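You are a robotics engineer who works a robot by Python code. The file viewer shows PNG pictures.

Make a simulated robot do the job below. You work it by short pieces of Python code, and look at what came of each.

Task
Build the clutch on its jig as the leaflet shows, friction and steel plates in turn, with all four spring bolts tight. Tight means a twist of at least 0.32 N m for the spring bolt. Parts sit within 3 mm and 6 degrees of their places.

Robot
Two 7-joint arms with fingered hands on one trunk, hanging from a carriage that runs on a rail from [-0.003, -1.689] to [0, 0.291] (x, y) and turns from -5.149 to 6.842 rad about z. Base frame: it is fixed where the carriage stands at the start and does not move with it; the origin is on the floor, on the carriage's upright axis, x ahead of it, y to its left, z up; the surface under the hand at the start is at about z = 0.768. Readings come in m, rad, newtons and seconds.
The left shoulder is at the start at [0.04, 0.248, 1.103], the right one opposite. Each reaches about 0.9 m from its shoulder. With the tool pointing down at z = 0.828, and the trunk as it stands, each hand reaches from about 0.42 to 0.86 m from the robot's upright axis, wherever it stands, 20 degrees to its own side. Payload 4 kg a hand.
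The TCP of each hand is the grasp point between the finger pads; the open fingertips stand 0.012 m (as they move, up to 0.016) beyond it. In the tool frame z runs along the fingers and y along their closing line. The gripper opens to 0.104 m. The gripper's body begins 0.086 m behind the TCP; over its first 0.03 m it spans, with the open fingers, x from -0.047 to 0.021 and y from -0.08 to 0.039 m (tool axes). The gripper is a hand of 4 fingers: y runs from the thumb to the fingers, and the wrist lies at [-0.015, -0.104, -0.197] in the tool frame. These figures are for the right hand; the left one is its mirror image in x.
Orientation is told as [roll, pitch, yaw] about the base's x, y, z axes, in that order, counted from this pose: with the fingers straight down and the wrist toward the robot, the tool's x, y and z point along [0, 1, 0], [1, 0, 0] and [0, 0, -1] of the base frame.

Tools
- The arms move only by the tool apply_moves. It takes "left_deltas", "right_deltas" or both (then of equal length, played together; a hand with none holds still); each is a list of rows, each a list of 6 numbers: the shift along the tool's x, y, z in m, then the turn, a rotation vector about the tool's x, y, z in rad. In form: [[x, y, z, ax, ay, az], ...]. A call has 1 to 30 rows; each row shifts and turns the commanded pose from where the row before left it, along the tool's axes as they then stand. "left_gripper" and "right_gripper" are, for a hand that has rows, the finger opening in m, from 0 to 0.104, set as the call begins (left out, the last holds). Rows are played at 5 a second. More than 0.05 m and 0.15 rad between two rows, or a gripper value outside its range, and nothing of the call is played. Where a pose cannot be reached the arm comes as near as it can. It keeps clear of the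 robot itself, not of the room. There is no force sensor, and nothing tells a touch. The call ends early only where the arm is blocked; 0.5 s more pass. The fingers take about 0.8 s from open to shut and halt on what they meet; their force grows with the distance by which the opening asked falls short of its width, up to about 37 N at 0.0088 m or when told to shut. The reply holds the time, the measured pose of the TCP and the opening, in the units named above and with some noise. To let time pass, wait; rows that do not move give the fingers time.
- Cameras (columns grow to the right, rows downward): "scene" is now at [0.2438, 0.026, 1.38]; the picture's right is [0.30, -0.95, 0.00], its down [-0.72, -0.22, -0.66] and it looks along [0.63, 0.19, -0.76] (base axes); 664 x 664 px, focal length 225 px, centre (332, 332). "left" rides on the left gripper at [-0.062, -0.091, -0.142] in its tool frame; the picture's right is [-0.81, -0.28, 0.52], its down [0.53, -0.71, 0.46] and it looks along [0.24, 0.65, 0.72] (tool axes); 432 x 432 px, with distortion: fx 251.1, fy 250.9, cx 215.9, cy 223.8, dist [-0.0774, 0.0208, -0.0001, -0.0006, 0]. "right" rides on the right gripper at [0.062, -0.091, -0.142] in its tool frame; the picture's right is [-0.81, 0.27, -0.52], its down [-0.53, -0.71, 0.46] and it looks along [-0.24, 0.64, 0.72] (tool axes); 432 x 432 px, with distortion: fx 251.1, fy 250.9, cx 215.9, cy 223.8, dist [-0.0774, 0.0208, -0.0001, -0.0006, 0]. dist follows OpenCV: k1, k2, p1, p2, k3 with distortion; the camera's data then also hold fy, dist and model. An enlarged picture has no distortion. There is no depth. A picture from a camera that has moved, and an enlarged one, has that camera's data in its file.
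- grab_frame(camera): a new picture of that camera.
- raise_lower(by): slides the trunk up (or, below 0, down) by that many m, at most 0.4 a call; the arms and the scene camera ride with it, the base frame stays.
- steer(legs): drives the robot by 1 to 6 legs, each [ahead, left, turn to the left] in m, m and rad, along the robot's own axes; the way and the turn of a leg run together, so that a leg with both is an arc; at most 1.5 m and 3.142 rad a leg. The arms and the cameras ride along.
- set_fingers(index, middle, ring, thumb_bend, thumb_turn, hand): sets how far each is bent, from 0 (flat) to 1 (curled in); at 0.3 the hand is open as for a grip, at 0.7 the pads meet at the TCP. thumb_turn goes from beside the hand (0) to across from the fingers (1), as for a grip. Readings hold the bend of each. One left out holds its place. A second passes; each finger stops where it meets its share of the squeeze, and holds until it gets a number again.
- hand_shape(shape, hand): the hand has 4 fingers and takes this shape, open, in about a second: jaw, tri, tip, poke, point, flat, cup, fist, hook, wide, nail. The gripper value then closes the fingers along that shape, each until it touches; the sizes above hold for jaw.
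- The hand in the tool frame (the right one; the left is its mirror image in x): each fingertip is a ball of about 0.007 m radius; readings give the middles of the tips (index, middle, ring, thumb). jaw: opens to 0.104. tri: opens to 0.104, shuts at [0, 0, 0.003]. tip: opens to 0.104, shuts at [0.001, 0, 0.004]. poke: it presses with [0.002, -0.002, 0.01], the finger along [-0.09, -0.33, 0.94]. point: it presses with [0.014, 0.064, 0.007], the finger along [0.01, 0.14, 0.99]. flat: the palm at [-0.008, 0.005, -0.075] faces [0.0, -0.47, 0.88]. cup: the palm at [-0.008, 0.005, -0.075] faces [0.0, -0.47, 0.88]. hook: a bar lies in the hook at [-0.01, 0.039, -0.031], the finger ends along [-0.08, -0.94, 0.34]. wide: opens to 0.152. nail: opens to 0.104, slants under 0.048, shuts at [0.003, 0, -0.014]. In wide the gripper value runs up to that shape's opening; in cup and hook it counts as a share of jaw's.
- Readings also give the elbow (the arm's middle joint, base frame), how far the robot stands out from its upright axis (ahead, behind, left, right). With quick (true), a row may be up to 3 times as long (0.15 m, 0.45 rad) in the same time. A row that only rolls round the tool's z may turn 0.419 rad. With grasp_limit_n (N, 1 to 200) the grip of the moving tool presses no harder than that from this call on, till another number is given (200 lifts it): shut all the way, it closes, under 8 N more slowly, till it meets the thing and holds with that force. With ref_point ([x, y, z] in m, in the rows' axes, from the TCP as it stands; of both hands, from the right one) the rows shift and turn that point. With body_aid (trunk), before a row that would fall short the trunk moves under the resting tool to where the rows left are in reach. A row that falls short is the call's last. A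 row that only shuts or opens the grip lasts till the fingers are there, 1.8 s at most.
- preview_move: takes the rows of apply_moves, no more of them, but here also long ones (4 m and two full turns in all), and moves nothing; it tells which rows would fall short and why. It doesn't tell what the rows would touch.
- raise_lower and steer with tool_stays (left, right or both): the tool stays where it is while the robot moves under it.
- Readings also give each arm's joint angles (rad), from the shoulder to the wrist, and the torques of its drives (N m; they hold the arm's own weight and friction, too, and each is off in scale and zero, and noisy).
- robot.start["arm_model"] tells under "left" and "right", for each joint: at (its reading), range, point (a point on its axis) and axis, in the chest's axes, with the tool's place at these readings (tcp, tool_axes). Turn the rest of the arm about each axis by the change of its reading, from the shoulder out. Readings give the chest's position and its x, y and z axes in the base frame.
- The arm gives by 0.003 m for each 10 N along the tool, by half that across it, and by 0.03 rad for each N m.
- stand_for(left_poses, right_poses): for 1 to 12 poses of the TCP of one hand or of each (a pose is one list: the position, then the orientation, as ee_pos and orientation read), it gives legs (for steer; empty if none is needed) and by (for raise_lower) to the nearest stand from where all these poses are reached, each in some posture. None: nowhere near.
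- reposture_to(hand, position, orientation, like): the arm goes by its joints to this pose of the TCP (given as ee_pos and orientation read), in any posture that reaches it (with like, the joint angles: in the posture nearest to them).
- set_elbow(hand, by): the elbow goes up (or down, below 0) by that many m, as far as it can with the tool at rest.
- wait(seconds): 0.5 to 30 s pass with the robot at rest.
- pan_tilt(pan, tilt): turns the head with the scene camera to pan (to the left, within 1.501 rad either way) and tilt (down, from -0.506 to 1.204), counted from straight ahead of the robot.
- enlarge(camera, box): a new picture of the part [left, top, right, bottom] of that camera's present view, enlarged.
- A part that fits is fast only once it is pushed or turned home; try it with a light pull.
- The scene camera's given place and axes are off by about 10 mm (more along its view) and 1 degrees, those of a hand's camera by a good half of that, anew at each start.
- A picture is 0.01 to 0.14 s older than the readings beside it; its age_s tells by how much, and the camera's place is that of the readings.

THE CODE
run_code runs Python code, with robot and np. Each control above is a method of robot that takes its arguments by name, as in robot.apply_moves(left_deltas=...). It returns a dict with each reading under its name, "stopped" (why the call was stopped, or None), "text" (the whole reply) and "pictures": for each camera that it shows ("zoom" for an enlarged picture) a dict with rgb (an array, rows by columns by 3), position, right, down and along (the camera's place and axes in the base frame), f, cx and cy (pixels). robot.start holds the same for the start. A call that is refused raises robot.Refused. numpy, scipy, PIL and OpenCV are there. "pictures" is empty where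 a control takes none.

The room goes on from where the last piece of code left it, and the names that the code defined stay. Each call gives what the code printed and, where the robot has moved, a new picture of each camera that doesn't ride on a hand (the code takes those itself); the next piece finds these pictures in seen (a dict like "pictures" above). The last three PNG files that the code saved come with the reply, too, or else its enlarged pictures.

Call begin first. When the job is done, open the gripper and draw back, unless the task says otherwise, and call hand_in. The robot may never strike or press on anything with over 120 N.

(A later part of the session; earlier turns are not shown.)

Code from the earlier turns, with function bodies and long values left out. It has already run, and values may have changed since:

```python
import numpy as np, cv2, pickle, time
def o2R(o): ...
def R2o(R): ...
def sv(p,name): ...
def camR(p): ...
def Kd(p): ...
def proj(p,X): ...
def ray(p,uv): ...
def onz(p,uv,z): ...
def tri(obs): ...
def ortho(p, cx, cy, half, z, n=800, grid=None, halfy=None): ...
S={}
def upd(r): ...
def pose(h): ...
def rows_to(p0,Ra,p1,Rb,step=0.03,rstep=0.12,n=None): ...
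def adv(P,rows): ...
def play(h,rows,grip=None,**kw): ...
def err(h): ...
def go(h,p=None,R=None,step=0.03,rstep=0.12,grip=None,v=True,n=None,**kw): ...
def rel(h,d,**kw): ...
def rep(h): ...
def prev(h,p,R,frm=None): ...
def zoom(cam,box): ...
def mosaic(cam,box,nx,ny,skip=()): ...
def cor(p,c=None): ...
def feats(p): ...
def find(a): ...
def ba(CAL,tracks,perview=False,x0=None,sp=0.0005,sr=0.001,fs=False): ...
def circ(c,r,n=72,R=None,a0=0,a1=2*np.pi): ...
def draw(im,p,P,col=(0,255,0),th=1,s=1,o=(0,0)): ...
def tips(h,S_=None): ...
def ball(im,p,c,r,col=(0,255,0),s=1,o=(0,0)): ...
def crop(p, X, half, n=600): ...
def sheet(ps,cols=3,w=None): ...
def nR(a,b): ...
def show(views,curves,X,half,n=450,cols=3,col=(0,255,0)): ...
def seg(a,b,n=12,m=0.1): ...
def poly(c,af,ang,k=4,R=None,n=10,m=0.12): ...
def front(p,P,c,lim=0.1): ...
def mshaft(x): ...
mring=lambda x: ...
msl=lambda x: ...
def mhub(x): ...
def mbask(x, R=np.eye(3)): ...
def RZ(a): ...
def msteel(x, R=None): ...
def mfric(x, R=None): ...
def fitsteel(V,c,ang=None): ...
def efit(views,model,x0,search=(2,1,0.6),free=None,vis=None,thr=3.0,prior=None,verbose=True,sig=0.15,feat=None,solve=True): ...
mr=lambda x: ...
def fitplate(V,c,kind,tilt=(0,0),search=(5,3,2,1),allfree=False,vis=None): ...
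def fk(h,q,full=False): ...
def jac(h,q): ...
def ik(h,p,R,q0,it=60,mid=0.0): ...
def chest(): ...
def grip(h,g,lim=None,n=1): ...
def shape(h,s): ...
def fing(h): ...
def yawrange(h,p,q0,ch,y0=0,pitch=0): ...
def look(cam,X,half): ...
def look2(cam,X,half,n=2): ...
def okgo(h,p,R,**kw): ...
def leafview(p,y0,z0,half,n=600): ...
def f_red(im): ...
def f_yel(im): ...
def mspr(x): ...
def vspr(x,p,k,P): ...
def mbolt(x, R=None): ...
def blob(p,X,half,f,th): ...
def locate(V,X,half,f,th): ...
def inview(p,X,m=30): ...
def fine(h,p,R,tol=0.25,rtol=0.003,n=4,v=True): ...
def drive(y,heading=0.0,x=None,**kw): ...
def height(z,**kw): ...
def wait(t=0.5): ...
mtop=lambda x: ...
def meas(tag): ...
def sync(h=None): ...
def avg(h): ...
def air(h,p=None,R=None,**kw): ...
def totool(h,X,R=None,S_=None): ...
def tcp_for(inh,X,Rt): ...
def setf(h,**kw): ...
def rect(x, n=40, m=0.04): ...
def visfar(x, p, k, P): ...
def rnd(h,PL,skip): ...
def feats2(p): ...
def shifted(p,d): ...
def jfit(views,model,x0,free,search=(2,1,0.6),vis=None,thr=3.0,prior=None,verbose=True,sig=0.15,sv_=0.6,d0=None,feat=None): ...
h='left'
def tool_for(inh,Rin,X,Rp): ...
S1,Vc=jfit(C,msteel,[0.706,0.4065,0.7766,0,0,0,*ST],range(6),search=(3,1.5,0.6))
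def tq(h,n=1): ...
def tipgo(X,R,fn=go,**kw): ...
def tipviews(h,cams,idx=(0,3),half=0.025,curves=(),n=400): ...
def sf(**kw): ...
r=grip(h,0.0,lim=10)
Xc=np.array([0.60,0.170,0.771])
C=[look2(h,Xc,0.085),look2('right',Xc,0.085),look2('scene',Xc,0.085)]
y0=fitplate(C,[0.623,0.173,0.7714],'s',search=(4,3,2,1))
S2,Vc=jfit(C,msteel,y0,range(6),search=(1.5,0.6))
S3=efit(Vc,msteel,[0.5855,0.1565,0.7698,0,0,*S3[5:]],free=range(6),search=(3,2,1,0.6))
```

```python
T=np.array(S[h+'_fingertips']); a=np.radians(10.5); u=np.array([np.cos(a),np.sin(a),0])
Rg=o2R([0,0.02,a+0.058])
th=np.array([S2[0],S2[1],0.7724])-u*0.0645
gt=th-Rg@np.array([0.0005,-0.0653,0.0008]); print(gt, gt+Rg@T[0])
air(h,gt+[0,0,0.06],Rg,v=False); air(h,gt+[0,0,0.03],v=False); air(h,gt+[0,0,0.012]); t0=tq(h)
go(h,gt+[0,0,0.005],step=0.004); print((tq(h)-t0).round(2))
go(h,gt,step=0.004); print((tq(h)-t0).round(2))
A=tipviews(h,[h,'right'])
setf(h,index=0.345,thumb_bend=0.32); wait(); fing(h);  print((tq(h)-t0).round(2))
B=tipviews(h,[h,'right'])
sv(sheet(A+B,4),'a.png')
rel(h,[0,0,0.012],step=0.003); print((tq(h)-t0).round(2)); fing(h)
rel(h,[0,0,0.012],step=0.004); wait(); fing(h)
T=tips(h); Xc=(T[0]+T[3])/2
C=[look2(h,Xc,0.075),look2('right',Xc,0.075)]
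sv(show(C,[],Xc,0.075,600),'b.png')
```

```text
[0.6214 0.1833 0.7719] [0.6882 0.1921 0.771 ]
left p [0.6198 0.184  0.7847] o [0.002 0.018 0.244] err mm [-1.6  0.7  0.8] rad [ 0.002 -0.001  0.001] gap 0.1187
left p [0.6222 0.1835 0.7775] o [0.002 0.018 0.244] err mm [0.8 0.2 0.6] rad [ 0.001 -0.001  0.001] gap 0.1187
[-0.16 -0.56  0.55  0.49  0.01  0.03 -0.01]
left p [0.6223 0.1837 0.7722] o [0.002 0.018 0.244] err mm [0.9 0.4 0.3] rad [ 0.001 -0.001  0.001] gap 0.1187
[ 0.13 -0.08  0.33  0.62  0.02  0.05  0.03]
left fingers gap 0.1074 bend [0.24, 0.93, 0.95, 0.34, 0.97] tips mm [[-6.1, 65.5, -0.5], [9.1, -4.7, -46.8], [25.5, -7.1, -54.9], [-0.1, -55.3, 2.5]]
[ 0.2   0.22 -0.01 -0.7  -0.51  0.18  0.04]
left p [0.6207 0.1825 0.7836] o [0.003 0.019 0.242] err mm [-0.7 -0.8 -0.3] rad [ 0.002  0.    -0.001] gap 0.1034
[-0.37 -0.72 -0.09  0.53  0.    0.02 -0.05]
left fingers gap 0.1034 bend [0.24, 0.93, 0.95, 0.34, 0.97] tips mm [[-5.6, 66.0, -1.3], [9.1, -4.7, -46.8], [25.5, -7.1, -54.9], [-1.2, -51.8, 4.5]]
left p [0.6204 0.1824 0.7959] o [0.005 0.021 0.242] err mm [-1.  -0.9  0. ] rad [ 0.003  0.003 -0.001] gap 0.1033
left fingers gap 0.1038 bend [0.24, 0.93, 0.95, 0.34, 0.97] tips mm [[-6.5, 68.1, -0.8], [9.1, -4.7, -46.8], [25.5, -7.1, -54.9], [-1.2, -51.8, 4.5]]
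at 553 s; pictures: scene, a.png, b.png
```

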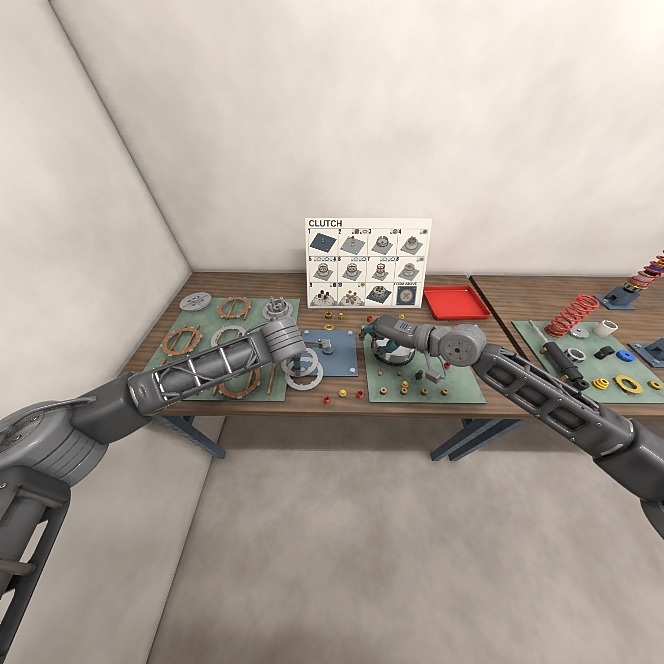

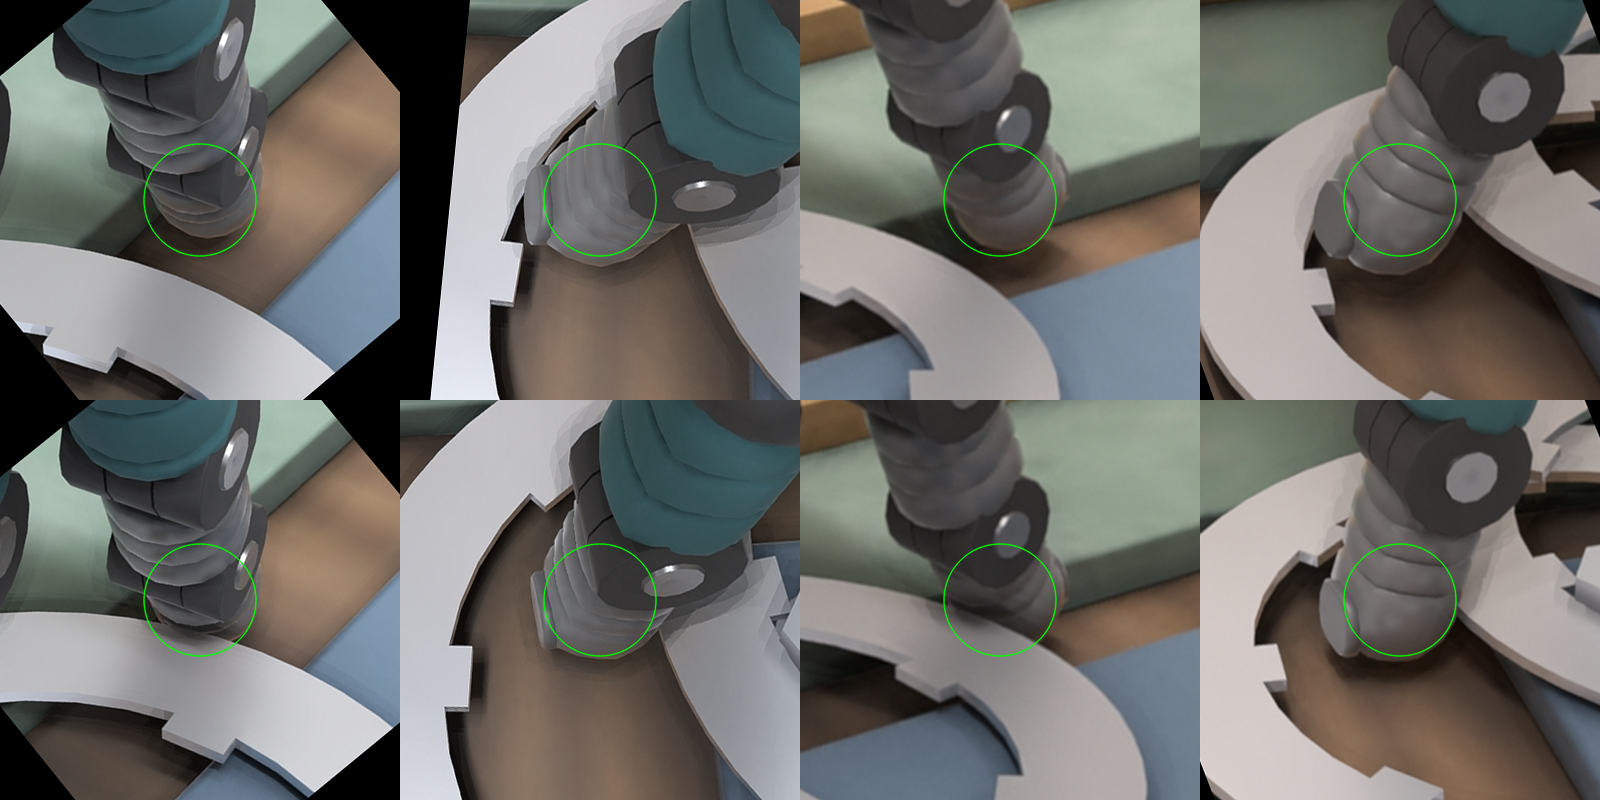

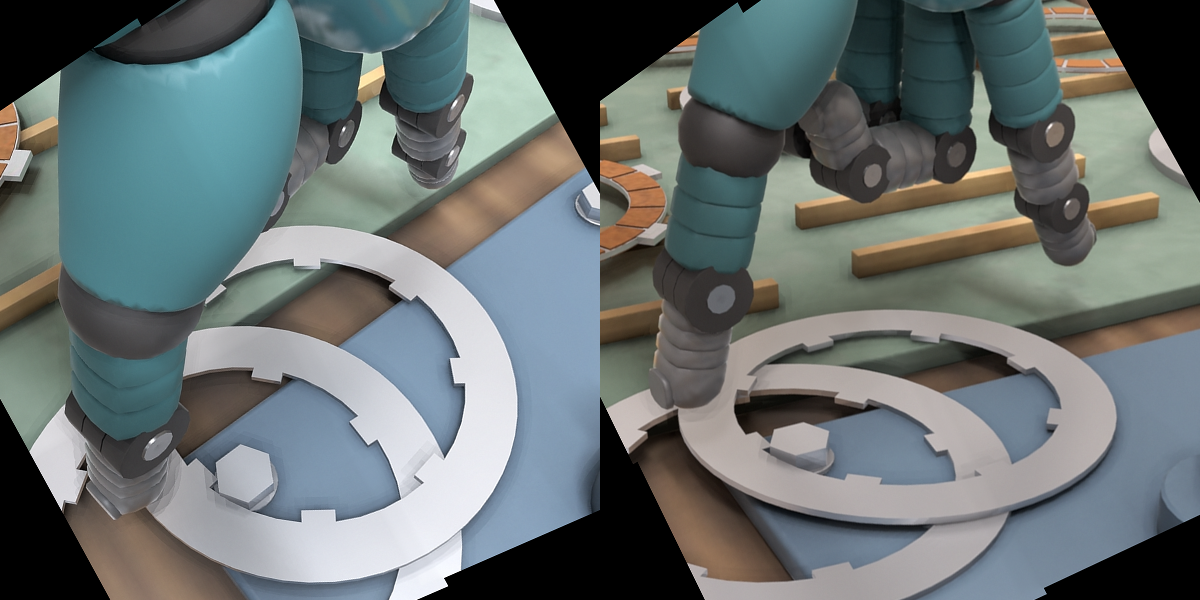

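```python
setf(h,index=0.215,thumb_bend=0.23); setf(h,index=0.215,thumb_bend=0.23)
air(h,[0.64,0.24,0.87],[0,0,0.0],v=False); wait(); fing(h)
Xc=np.array([0.60,0.170,0.771])
C=[look2(h,Xc,0.085),look2('right',Xc,0.085),look2('scene',Xc,0.085)]
y0=fitplate(C,[0.623,0.178,0.7714],'s',search=(4,3,2,1)); S2,Vc=jfit(C,msteel,y0,range(6),search=(1.5,0.6))
sv(ortho(Vc[2],0.60,0.17,0.085,0.770,n=850,grid=0.01),'b.png')
```

```text
left fingers gap 0.1212 bend [0.21, 0.93, 0.95, 0.27, 0.97] tips mm [[-7.7, 71.0, -2.4], [9.1, -4.7, -46.8], [25.5, -7.1, -54.9], [1.5, -65.1, -0.2]]
fit [ 0.6247  0.1725  0.7706 -0.0119  0.0236  0.1099  0.0546  0.0408  0.0378  0.0041] n 795 med mm 0.187 inl 0.63
jfit [ 0.6248  0.1727  0.7714 -0.0118  0.0247  0.115 ] n [279, 281, 281] med 0.070 inl 0.99 D [[-0.1, 0.8, -0.6], [0.3, 0.2, 0.8], [-0.1, -0.2, -0.0]]
at 556 s; pictures: scene, b.png
```

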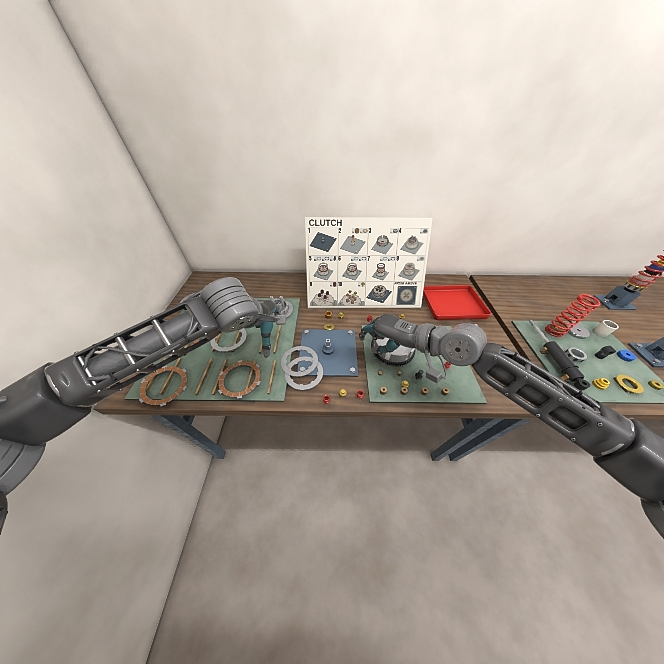

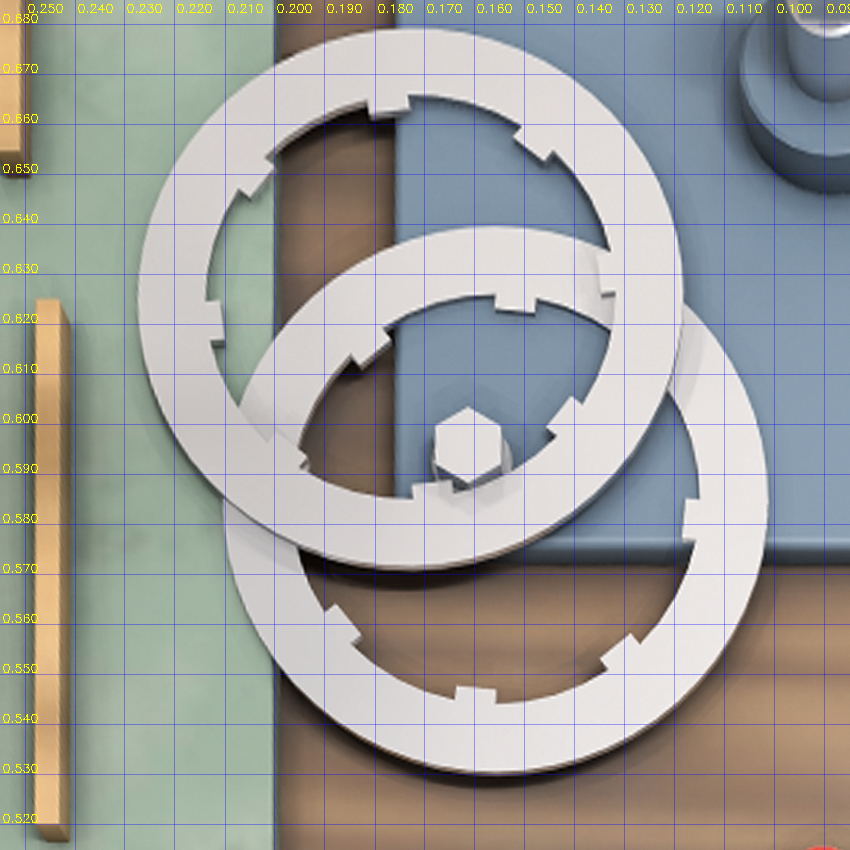

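```python
setf(h,thumb_bend=0.30); wait(); fing(h)
T=np.array(S[h+'_fingertips']); a=np.radians(14); u=np.array([np.cos(a),np.sin(a),0])
Rg=o2R([0,0.02,a+0.052])
th=np.array([S2[0],S2[1],0.7724])-u*0.0645
gt=th-Rg@np.array([0.0,T[3,1],0.0018]); print(gt, gt+Rg@T[0])
air(h,gt+[0,0,0.06],Rg,v=False); air(h,gt+[0,0,0.03],v=False); air(h,gt+[0,0,0.012]); t0=tq(h)
go(h,gt+[0,0,0.005],step=0.004); print((tq(h)-t0).round(2))
go(h,gt-[0,0,0.0005],step=0.004); print((tq(h)-t0).round(2))
A=tipviews(h,[h,'right'])
setf(h,index=0.40); wait(); fing(h);  print((tq(h)-t0).round(2))
B=tipviews(h,[h,'right'])
sv(sheet(A+B,4),'a.png')
rel(h,[0,0,0.012],step=0.003); print((tq(h)-t0).round(2)); fing(h)
rel(h,[0,0,0.012],step=0.004); wait(); fing(h)
T=tips(h); Xc=(T[0]+T[3])/2
C=[look2(h,Xc,0.075),look2('right',Xc,0.075)]
sv(show(C,[],Xc,0.075,600),'b.png')
```

```text
left fingers gap 0.1155 bend [0.21, 0.93, 0.95, 0.35, 0.97] tips mm [[-7.7, 71.0, -2.4], [9.1, -4.7, -46.8], [25.5, -7.1, -54.9], [0.0, -59.2, 2.1]]
[0.6188 0.1744 0.773 ] [0.689  0.1878 0.774 ]
left p [0.6188 0.1743 0.786 ] o [0.002 0.02  0.297] err mm [-0.  -0.1  1. ] rad [ 0.001  0.    -0.   ] gap 0.1156
left p [0.6183 0.1751 0.7771] o [0.002 0.02  0.297] err mm [-0.5  0.7 -0.9] rad [ 0.001  0.    -0.   ] gap 0.1156
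[-0.13 -0.43  0.66 -0.17  0.01 -0.06  0.03]
left p [0.6192 0.1745 0.7718] o [0.002 0.02  0.297] err mm [ 0.4  0.1 -0.7] rad [ 0.001  0.    -0.   ] gap 0.1156
[-0.12 -0.59  0.36 -0.49 -0.02 -0.1   0.03]
left fingers gap 0.1016 bend [0.32, 0.93, 0.95, 0.34, 0.97] tips mm [[-6.1, 57.9, 1.7], [9.1, -4.7, -46.8], [25.5, -7.1, -54.9], [-0.3, -59.4, 1.7]]
[-0.68 -0.52  0.   -0.28  0.15 -0.05  0.  ]
left p [0.6178 0.1744 0.7837] o [0.002 0.02  0.297] err mm [-1.   0.  -0.8] rad [ 0.001  0.    -0.   ] gap 0.096
[ 0.08 -0.64  0.46 -0.43 -0.02 -0.02  0.03]
left fingers gap 0.0945 bend [0.37, 0.93, 0.95, 0.1, 0.98] tips mm [[-6.0, 50.0, 4.7], [9.1, -4.7, -46.8], [25.5, -7.1, -54.9], [1.6, -59.5, 1.7]]
left p [0.6178 0.175  0.7964] o [0.002 0.02  0.297] err mm [-1.   0.6 -0.1] rad [ 0.001  0.    -0.   ] gap 0.0938
left fingers gap 0.0938 bend [0.37, 0.93, 0.95, 0.33, 1.0] tips mm [[-6.0, 50.0, 4.7], [9.1, -4.7, -46.8], [25.5, -7.1, -54.9], [1.0, -59.0, 1.2]]
at 568 s; pictures: scene, a.png, b.png
```

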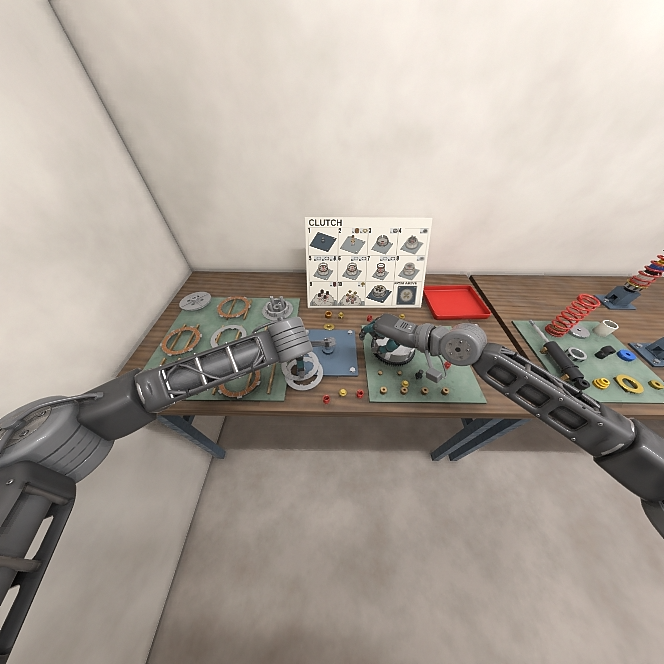

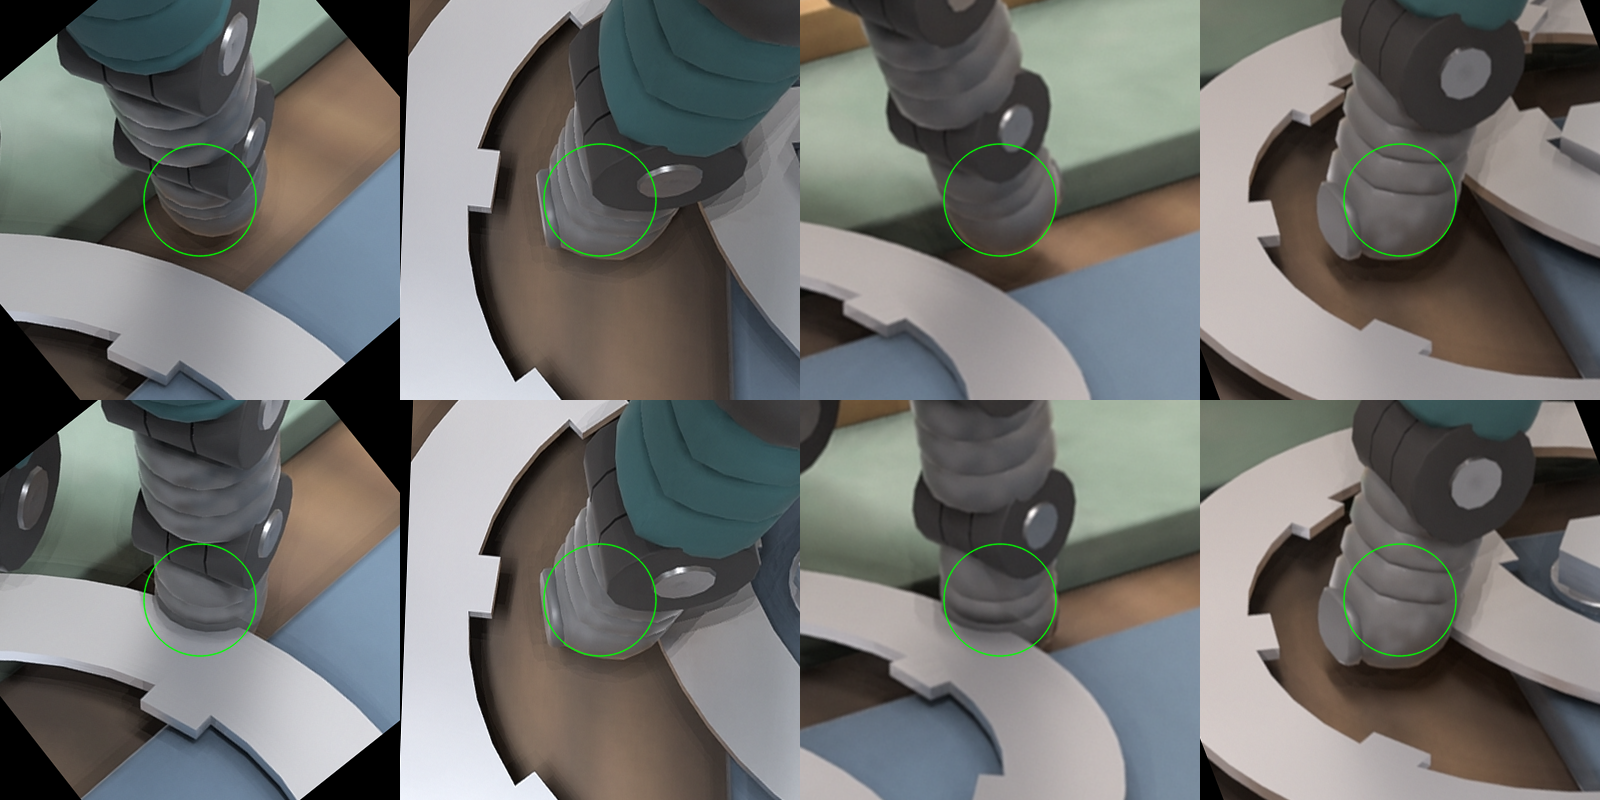

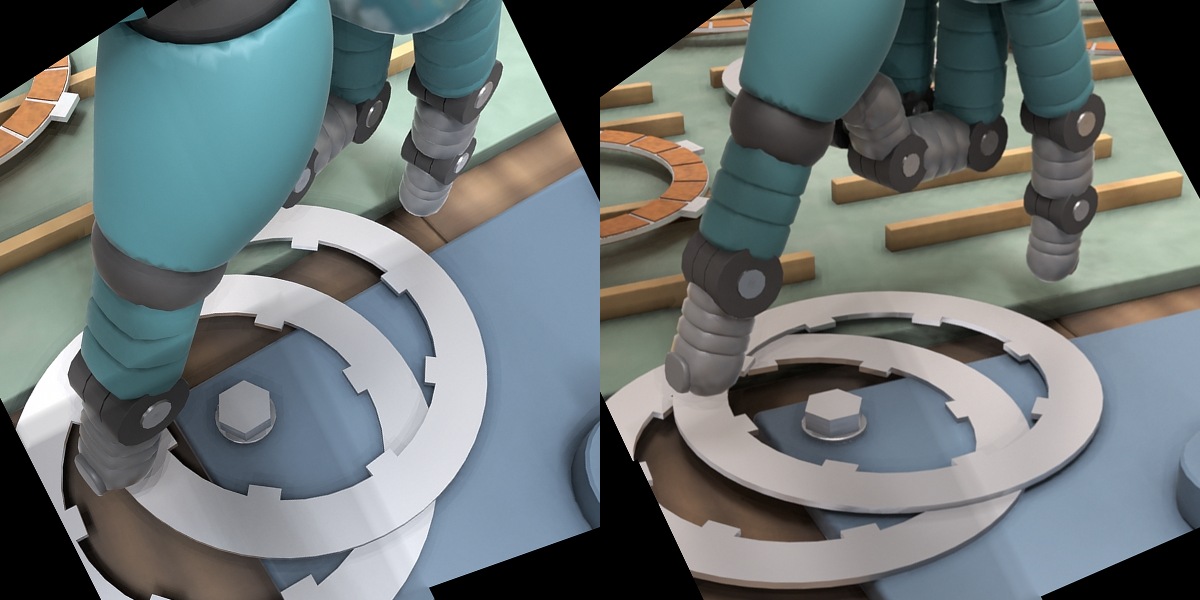

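```python
setf(h,index=0.215,thumb_bend=0.29); setf(h,index=0.215,thumb_bend=0.29)
air(h,[0.64,0.24,0.87],[0,0,0.0],v=False); wait(); fing(h)
Xc=np.array([0.60,0.170,0.771])
C=[look2(h,Xc,0.085),look2('right',Xc,0.085),look2('scene',Xc,0.085)]
y0=fitplate(C,[0.617,0.172,0.7714],'s',search=(4,3,2,1)); S2,Vc=jfit(C,msteel,y0,range(6),search=(1.5,0.6))
sv(ortho(Vc[2],0.60,0.17,0.085,0.770,n=850,grid=0.01),'b.png')
```

```text
left fingers gap 0.1156 bend [0.22, 0.93, 0.95, 0.34, 0.97] tips mm [[-7.3, 69.8, -2.2], [9.1, -4.7, -46.8], [25.5, -7.1, -54.9], [0.9, -60.4, 1.8]]
fit [ 0.6117  0.1692  0.7707 -0.0008  0.0022  0.059   0.0546  0.0408  0.0378  0.0041] n 751 med mm 0.163 inl 0.67
jfit [ 0.612   0.1692  0.7712 -0.0009  0.0028  0.0636] n [281, 281, 279] med 0.075 inl 0.97 D [[-0.4, 1.1, -0.1], [0.4, 0.1, 0.4], [-0.0, -0.3, -0.1]]
at 572 s; pictures: scene, b.png
```

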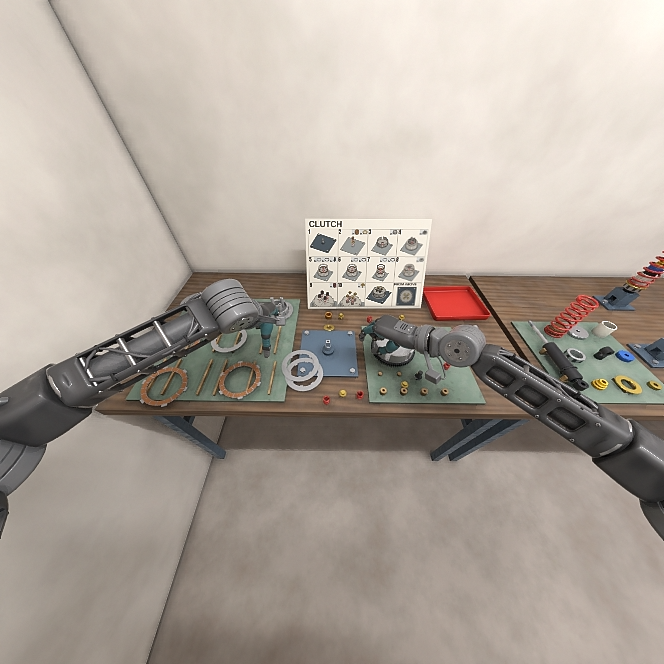

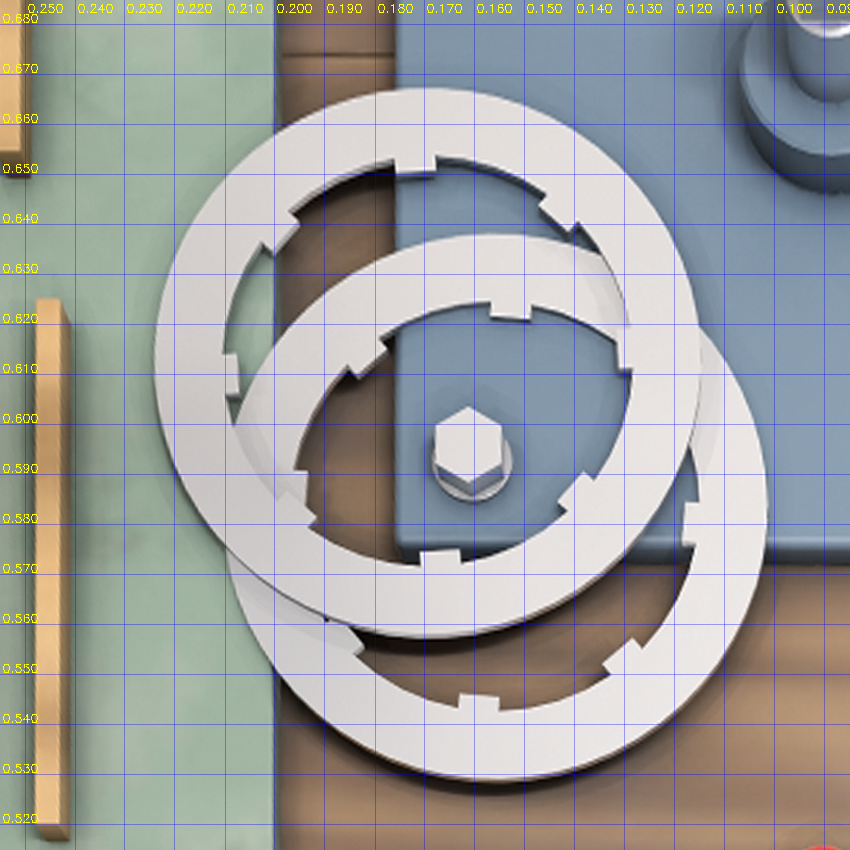

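```python
shape(h,'wide'); grip(h,0.121,n=2); wait(); fing(h)
def wrench(h,dt):
    q=S[h+'_joint angles']; c,Rc=chest(); J=jac(h,q); W=np.diag([1/.3,1/.3,1/.3,1/.3,1/.04,1/.06,1/.03])
    # force of the surroundings on the hand, at the TCP (moments held small)
    A=W@J.T; pr=np.diag([0.02]*3+[1/0.15]*3)
    w=np.linalg.lstsq(np.vstack([A,pr]),np.r_[W@(-np.array(dt)),np.zeros(6)],rcond=None)[0]
    return np.r_[Rc@w[:3],Rc@w[3:]]
Rg=o2R([-0.05,0,-0.2]); gt=np.array([S1[0],S1[1],0.778])-Rg@[0.004,0,0]
air('right',[0.66,0.08,0.88],[0,-0.5,1.0],v=False)
air(h,gt+[0,0,0.07],Rg,v=False); air(h,gt+[0,0,0.03],v=False); air(h,gt+[0,0,0.012]); t0=tq(h,2)
for dz in(0.004,0.0,-0.002,-0.004):
    go(h,gt+[0,0,dz],step=0.004); w=wrench(h,tq(h)-t0); print(w.round(2))
    if w[2]>1.8: break
fing(h)
A=tipviews(h,[h,'scene'],idx=(1,3))
grip(h,0.0,lim=6); wait(); fing(h); print(wrench(h,tq(h)-t0).round(2))
B=tipviews(h,[h,'scene'],idx=(1,3))
sv(sheet(A+B,4),'a.png')
```

```text
left wide gap 0.1207 bend [0.26, 0.26, 0.24, 0.01, 0.98] tips mm [[-5.7, 67.4, -1.7], [10.7, 66.8, -1.7], [27.5, 69.7, -4.1], [0.8, -68.3, -2.9]]
left p [0.705  0.4006 0.7889] o [-0.052  0.006 -0.201] err mm [ 0.2 -1.3 -1.3] rad [-0.     0.004 -0.001] gap 0.1216
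left p [0.7047 0.4016 0.782 ] o [-0.052  0.005 -0.201] err mm [-0.1 -0.3 -0.2] rad [-0.     0.002 -0.001] gap 0.1216
[ 0.12 -0.03  0.08 -0.01  0.04  0.04]
left p [0.7045 0.4017 0.7775] o [-0.05   0.004 -0.2  ] err mm [-0.3 -0.2 -0.7] rad [0.001 0.001 0.   ] gap 0.1216
[-0.19  0.32  0.21 -0.04 -0.02 -0.01]
left p [0.7053 0.4015 0.7759] o [-0.05   0.002 -0.2  ] err mm [ 0.5 -0.4 -0.3] rad [ 0.001 -0.001  0.   ] gap 0.1216
[ 0.03  0.61  0.67 -0.09  0.05 -0.15]
left p [0.7062 0.4018 0.7752] o [-0.049 -0.004 -0.2  ] err mm [ 1.4 -0.1  1. ] rad [ 0.001 -0.007  0.   ] gap 0.1219
[ 0.7   0.72  2.11 -0.11 -0.15  0.03]
left wide gap 0.1224 bend [0.26, 0.25, 0.24, 0.01, 0.98] tips mm [[-5.7, 67.4, -1.7], [11.3, 67.5, -1.5], [26.9, 67.8, -3.9], [0.8, -68.3, -2.9]]
left wide gap 0.1011 bend [0.29, 0.28, 0.34, 0.21, 0.97] tips mm [[-6.1, 59.0, 3.4], [10.6, 62.6, 1.3], [27.9, 54.9, -0.7], [0.1, -57.4, 2.0]]
[ 3.03 -0.09  5.97 -0.1  -0.03 -0.1 ]
at 587 s; pictures: scene, a.png
```

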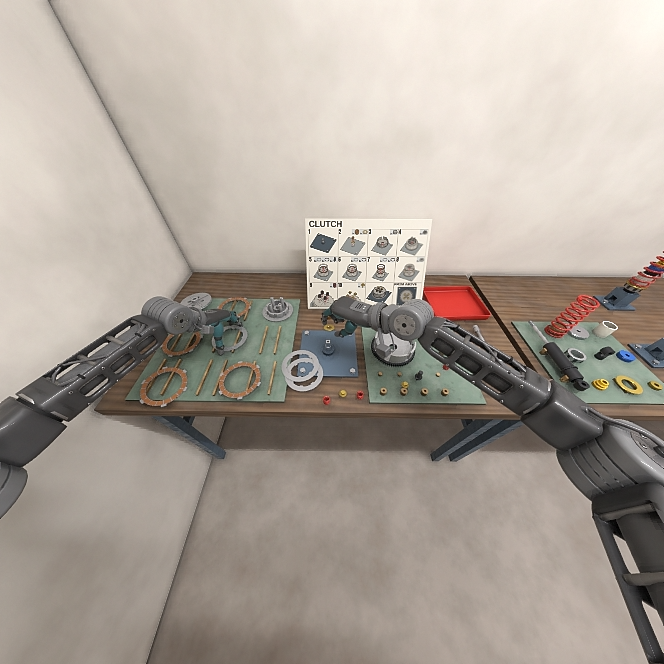

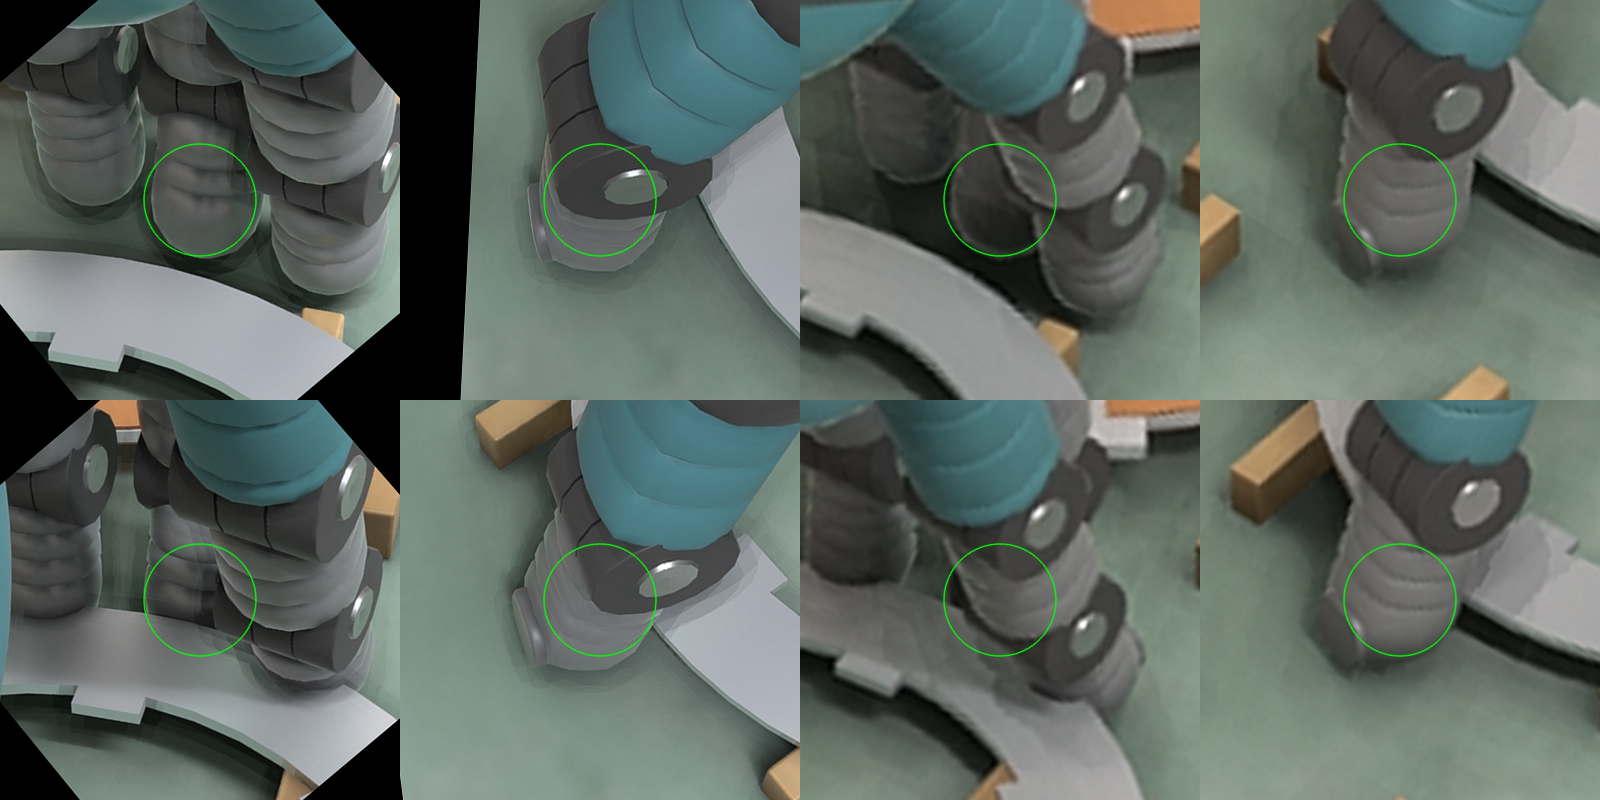

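```python
rel(h,[0,0,0.006],step=0.002); print(wrench(h,tq(h)-t0).round(2)); fing(h)
rel(h,[0,0,0.012],step=0.003); print(wrench(h,tq(h)-t0).round(2)); fing(h)
Xc=np.array([S1[0],S1[1],0.792])
C=[look2(h,Xc,0.075),look('right',Xc,0.075),look('scene',Xc,0.075)]
sv(show(C,[],Xc,0.075,600),'b.png')
```

```text
left p [0.707  0.402  0.7799] o [-0.051 -0.002 -0.199] err mm [ 2.2  0.1 -0.3] rad [-0.001 -0.005  0.001] gap 0.1
[ 3.55  0.82  0.39 -0.2  -0.16 -0.08]
left wide gap 0.1 bend [0.3, 0.29, 0.34, 0.33, 0.97] tips mm [[-6.4, 58.8, 3.4], [10.9, 60.2, 3.3], [27.6, 54.0, 0.2], [-0.3, -57.1, 1.7]]
left p [0.7048 0.4023 0.7903] o [-0.051  0.003 -0.2  ] err mm [-0.   0.4 -1.9] rad [0. 0. 0.] gap 0.0961
[-0.31  0.11  0.01 -0.05 -0.06 -0.1 ]
left wide gap 0.081 bend [0.36, 0.39, 0.41, 0.42, 0.99] tips mm [[-5.3, 47.9, 6.4], [10.8, 47.7, 4.4], [27.8, 46.3, -0.5], [0.4, -44.5, 3.2]]
at 592 s; pictures: scene, b.png
```

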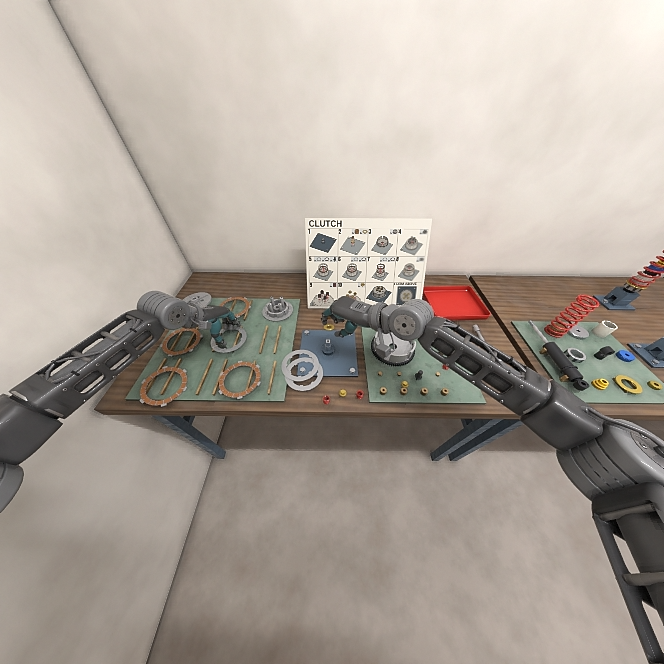

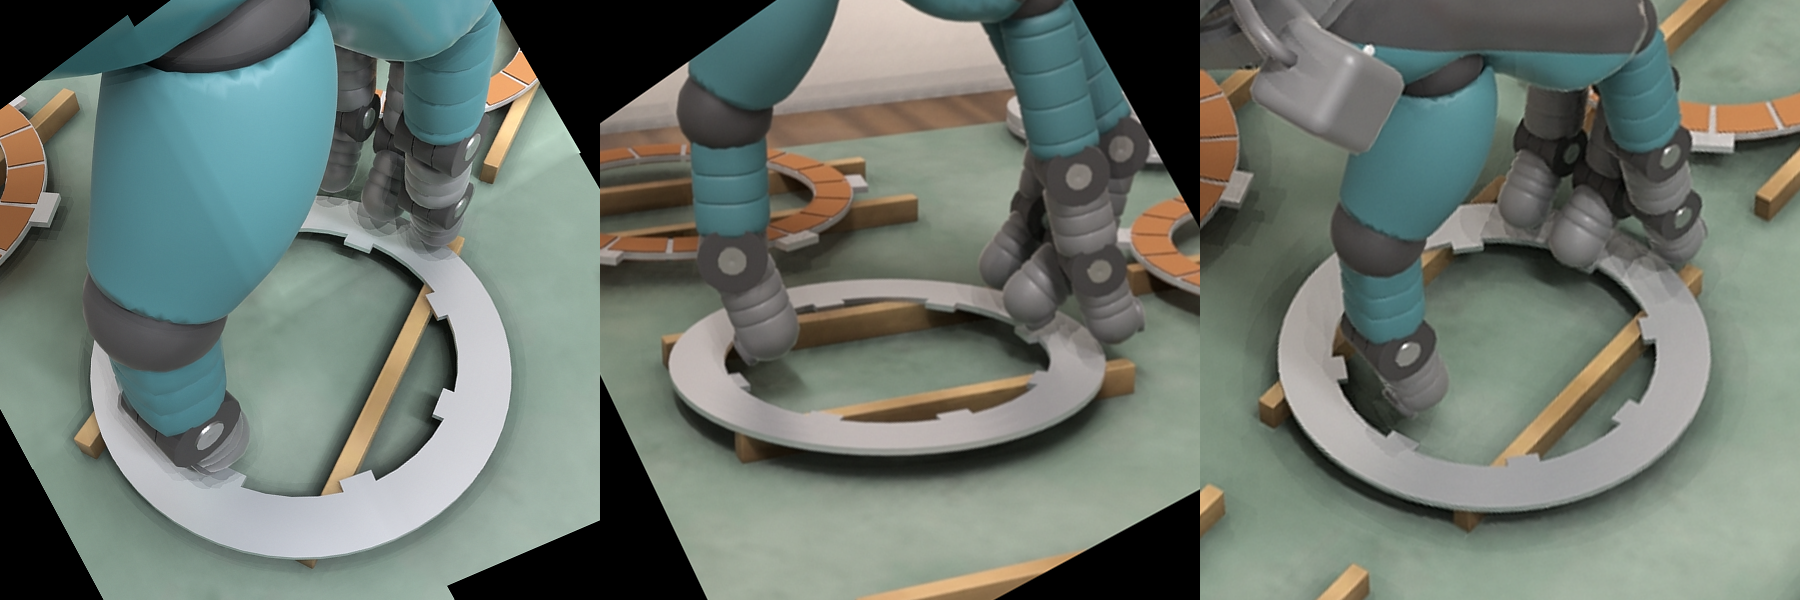

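```python
rel(h,[0,0,0.04],step=0.02,v=False); grip(h,0.121,lim=200,n=3); wait(); fing(h)
Xc=np.array([S1[0],S1[1],0.777]); C=[look2(h,Xc,0.07),look('scene',Xc,0.07)]
S1,Vc=jfit(C,msteel,fitplate(C,S1[:3],'s',search=(4,2,1)),range(6),search=(1.5,0.6))
def plz(x0,cams=('right',)):
    V=[look(c,x0[:3],0.07) for c in cams]; return V
Rg=o2R([-0.05,0,-0.11]); gt=np.array([S1[0],S1[1],0.778])-Rg@[0.004,0,0]
air(h,gt+[0,0,0.03],Rg,v=False); air(h,gt+[0,0,0.012]); t0=tq(h,2)
go(h,gt+[0,0,-0.001],step=0.004); print(wrench(h,tq(h)-t0).round(2))
def snap():
    S['time_s']+=1e-4; return crop(look('right',Xc,0.075),Xc+[0,0,0.004],0.075,500)
out=[snap()]
grip(h,0.0,lim=3); fing(h); print(wrench(h,tq(h)-t0).round(2)); fing(h); out.append(snap())
rel(h,[0,0,0.008],step=0.004); out.append(snap()); fing(h)
for i in range(3):
    print(wrench(h,tq(h,2)-t0).round(2)); out.append(snap()); fing(h)
sv(sheet(out,3),'a.png')
```

```text
left wide gap 0.1225 bend [0.26, 0.26, 0.25, 0.0, 0.99] tips mm [[-6.7, 66.6, -1.2], [11.5, 67.4, -0.8], [28.5, 68.2, -4.6], [-0.7, -68.5, -3.6]]
fit [ 0.7036  0.4059  0.7768  0.0028 -0.0017  0.0108  0.0546  0.0408  0.0378  0.0041] n 493 med mm 0.146 inl 0.77
jfit [ 0.7029  0.4055  0.7776  0.0022 -0.0003  0.012 ] n [230, 265] med 0.080 inl 0.92 D [[-0.6, -0.1, -0.1], [0.1, 0.0, 0.0]]
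left p [0.7022 0.4017 0.79  ] o [-0.052  0.    -0.112] err mm [-0.3  0.1 -0.2] rad [-0.002  0.    -0.002] gap 0.1225
left p [0.7027 0.4019 0.7774] o [-0.052  0.001 -0.115] err mm [0.2 0.3 0.2] rad [-0.001  0.001 -0.004] gap 0.1225
[ 1.42 -0.74 -0.91  0.14  0.11  0.1 ]
left wide gap 0.1043 bend [0.31, 0.3, 0.37, 0.35, 0.98] tips mm [[-5.3, 55.9, 2.9], [11.5, 58.9, 3.4], [27.2, 50.0, 0.2], [-0.8, -62.6, 0.4]]
[ 2.01 -0.18  1.96 -0.01 -0.01 -0.06]
left wide gap 0.1042 bend [0.31, 0.3, 0.35, 0.34, 0.97] tips mm [[-5.2, 56.8, 3.7], [10.1, 60.1, 3.4], [27.7, 53.1, 0.4], [-0.4, -61.1, 1.4]]
left p [0.7036 0.4024 0.7861] o [-0.052 -0.001 -0.114] err mm [1.1 0.8 0.9] rad [-0.001 -0.001 -0.003] gap 0.0936
left wide gap 0.0936 bend [0.35, 0.33, 0.36, 0.35, 0.97] tips mm [[-4.9, 52.5, 3.3], [10.5, 56.5, 4.4], [28.2, 51.4, -0.4], [-1.7, -57.0, 2.2]]
[ 1.59 -0.39  1.76  0.    0.1   0.07]
left wide gap 0.0922 bend [0.37, 0.34, 0.37, 0.33, 0.98] tips mm [[-5.5, 49.5, 4.1], [10.8, 54.0, 4.6], [27.1, 50.4, -0.2], [-0.4, -52.9, 2.9]]
[ 1.26 -0.1   2.07 -0.01  0.07  0.06]
left wide gap 0.0922 bend [0.37, 0.34, 0.37, 0.33, 0.98] tips mm [[-5.5, 49.5, 4.1], [10.8, 54.0, 4.6], [27.1, 50.4, -0.2], [-0.4, -52.9, 2.9]]
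[ 0.8  -0.54  2.48  0.06  0.07  0.06]
left wide gap 0.0922 bend [0.37, 0.34, 0.37, 0.33, 0.98] tips mm [[-5.5, 49.5, 4.1], [10.8, 54.0, 4.6], [27.1, 50.4, -0.2], [-0.4, -52.9, 2.9]]
at 607 s; pictures: scene, a.png
```

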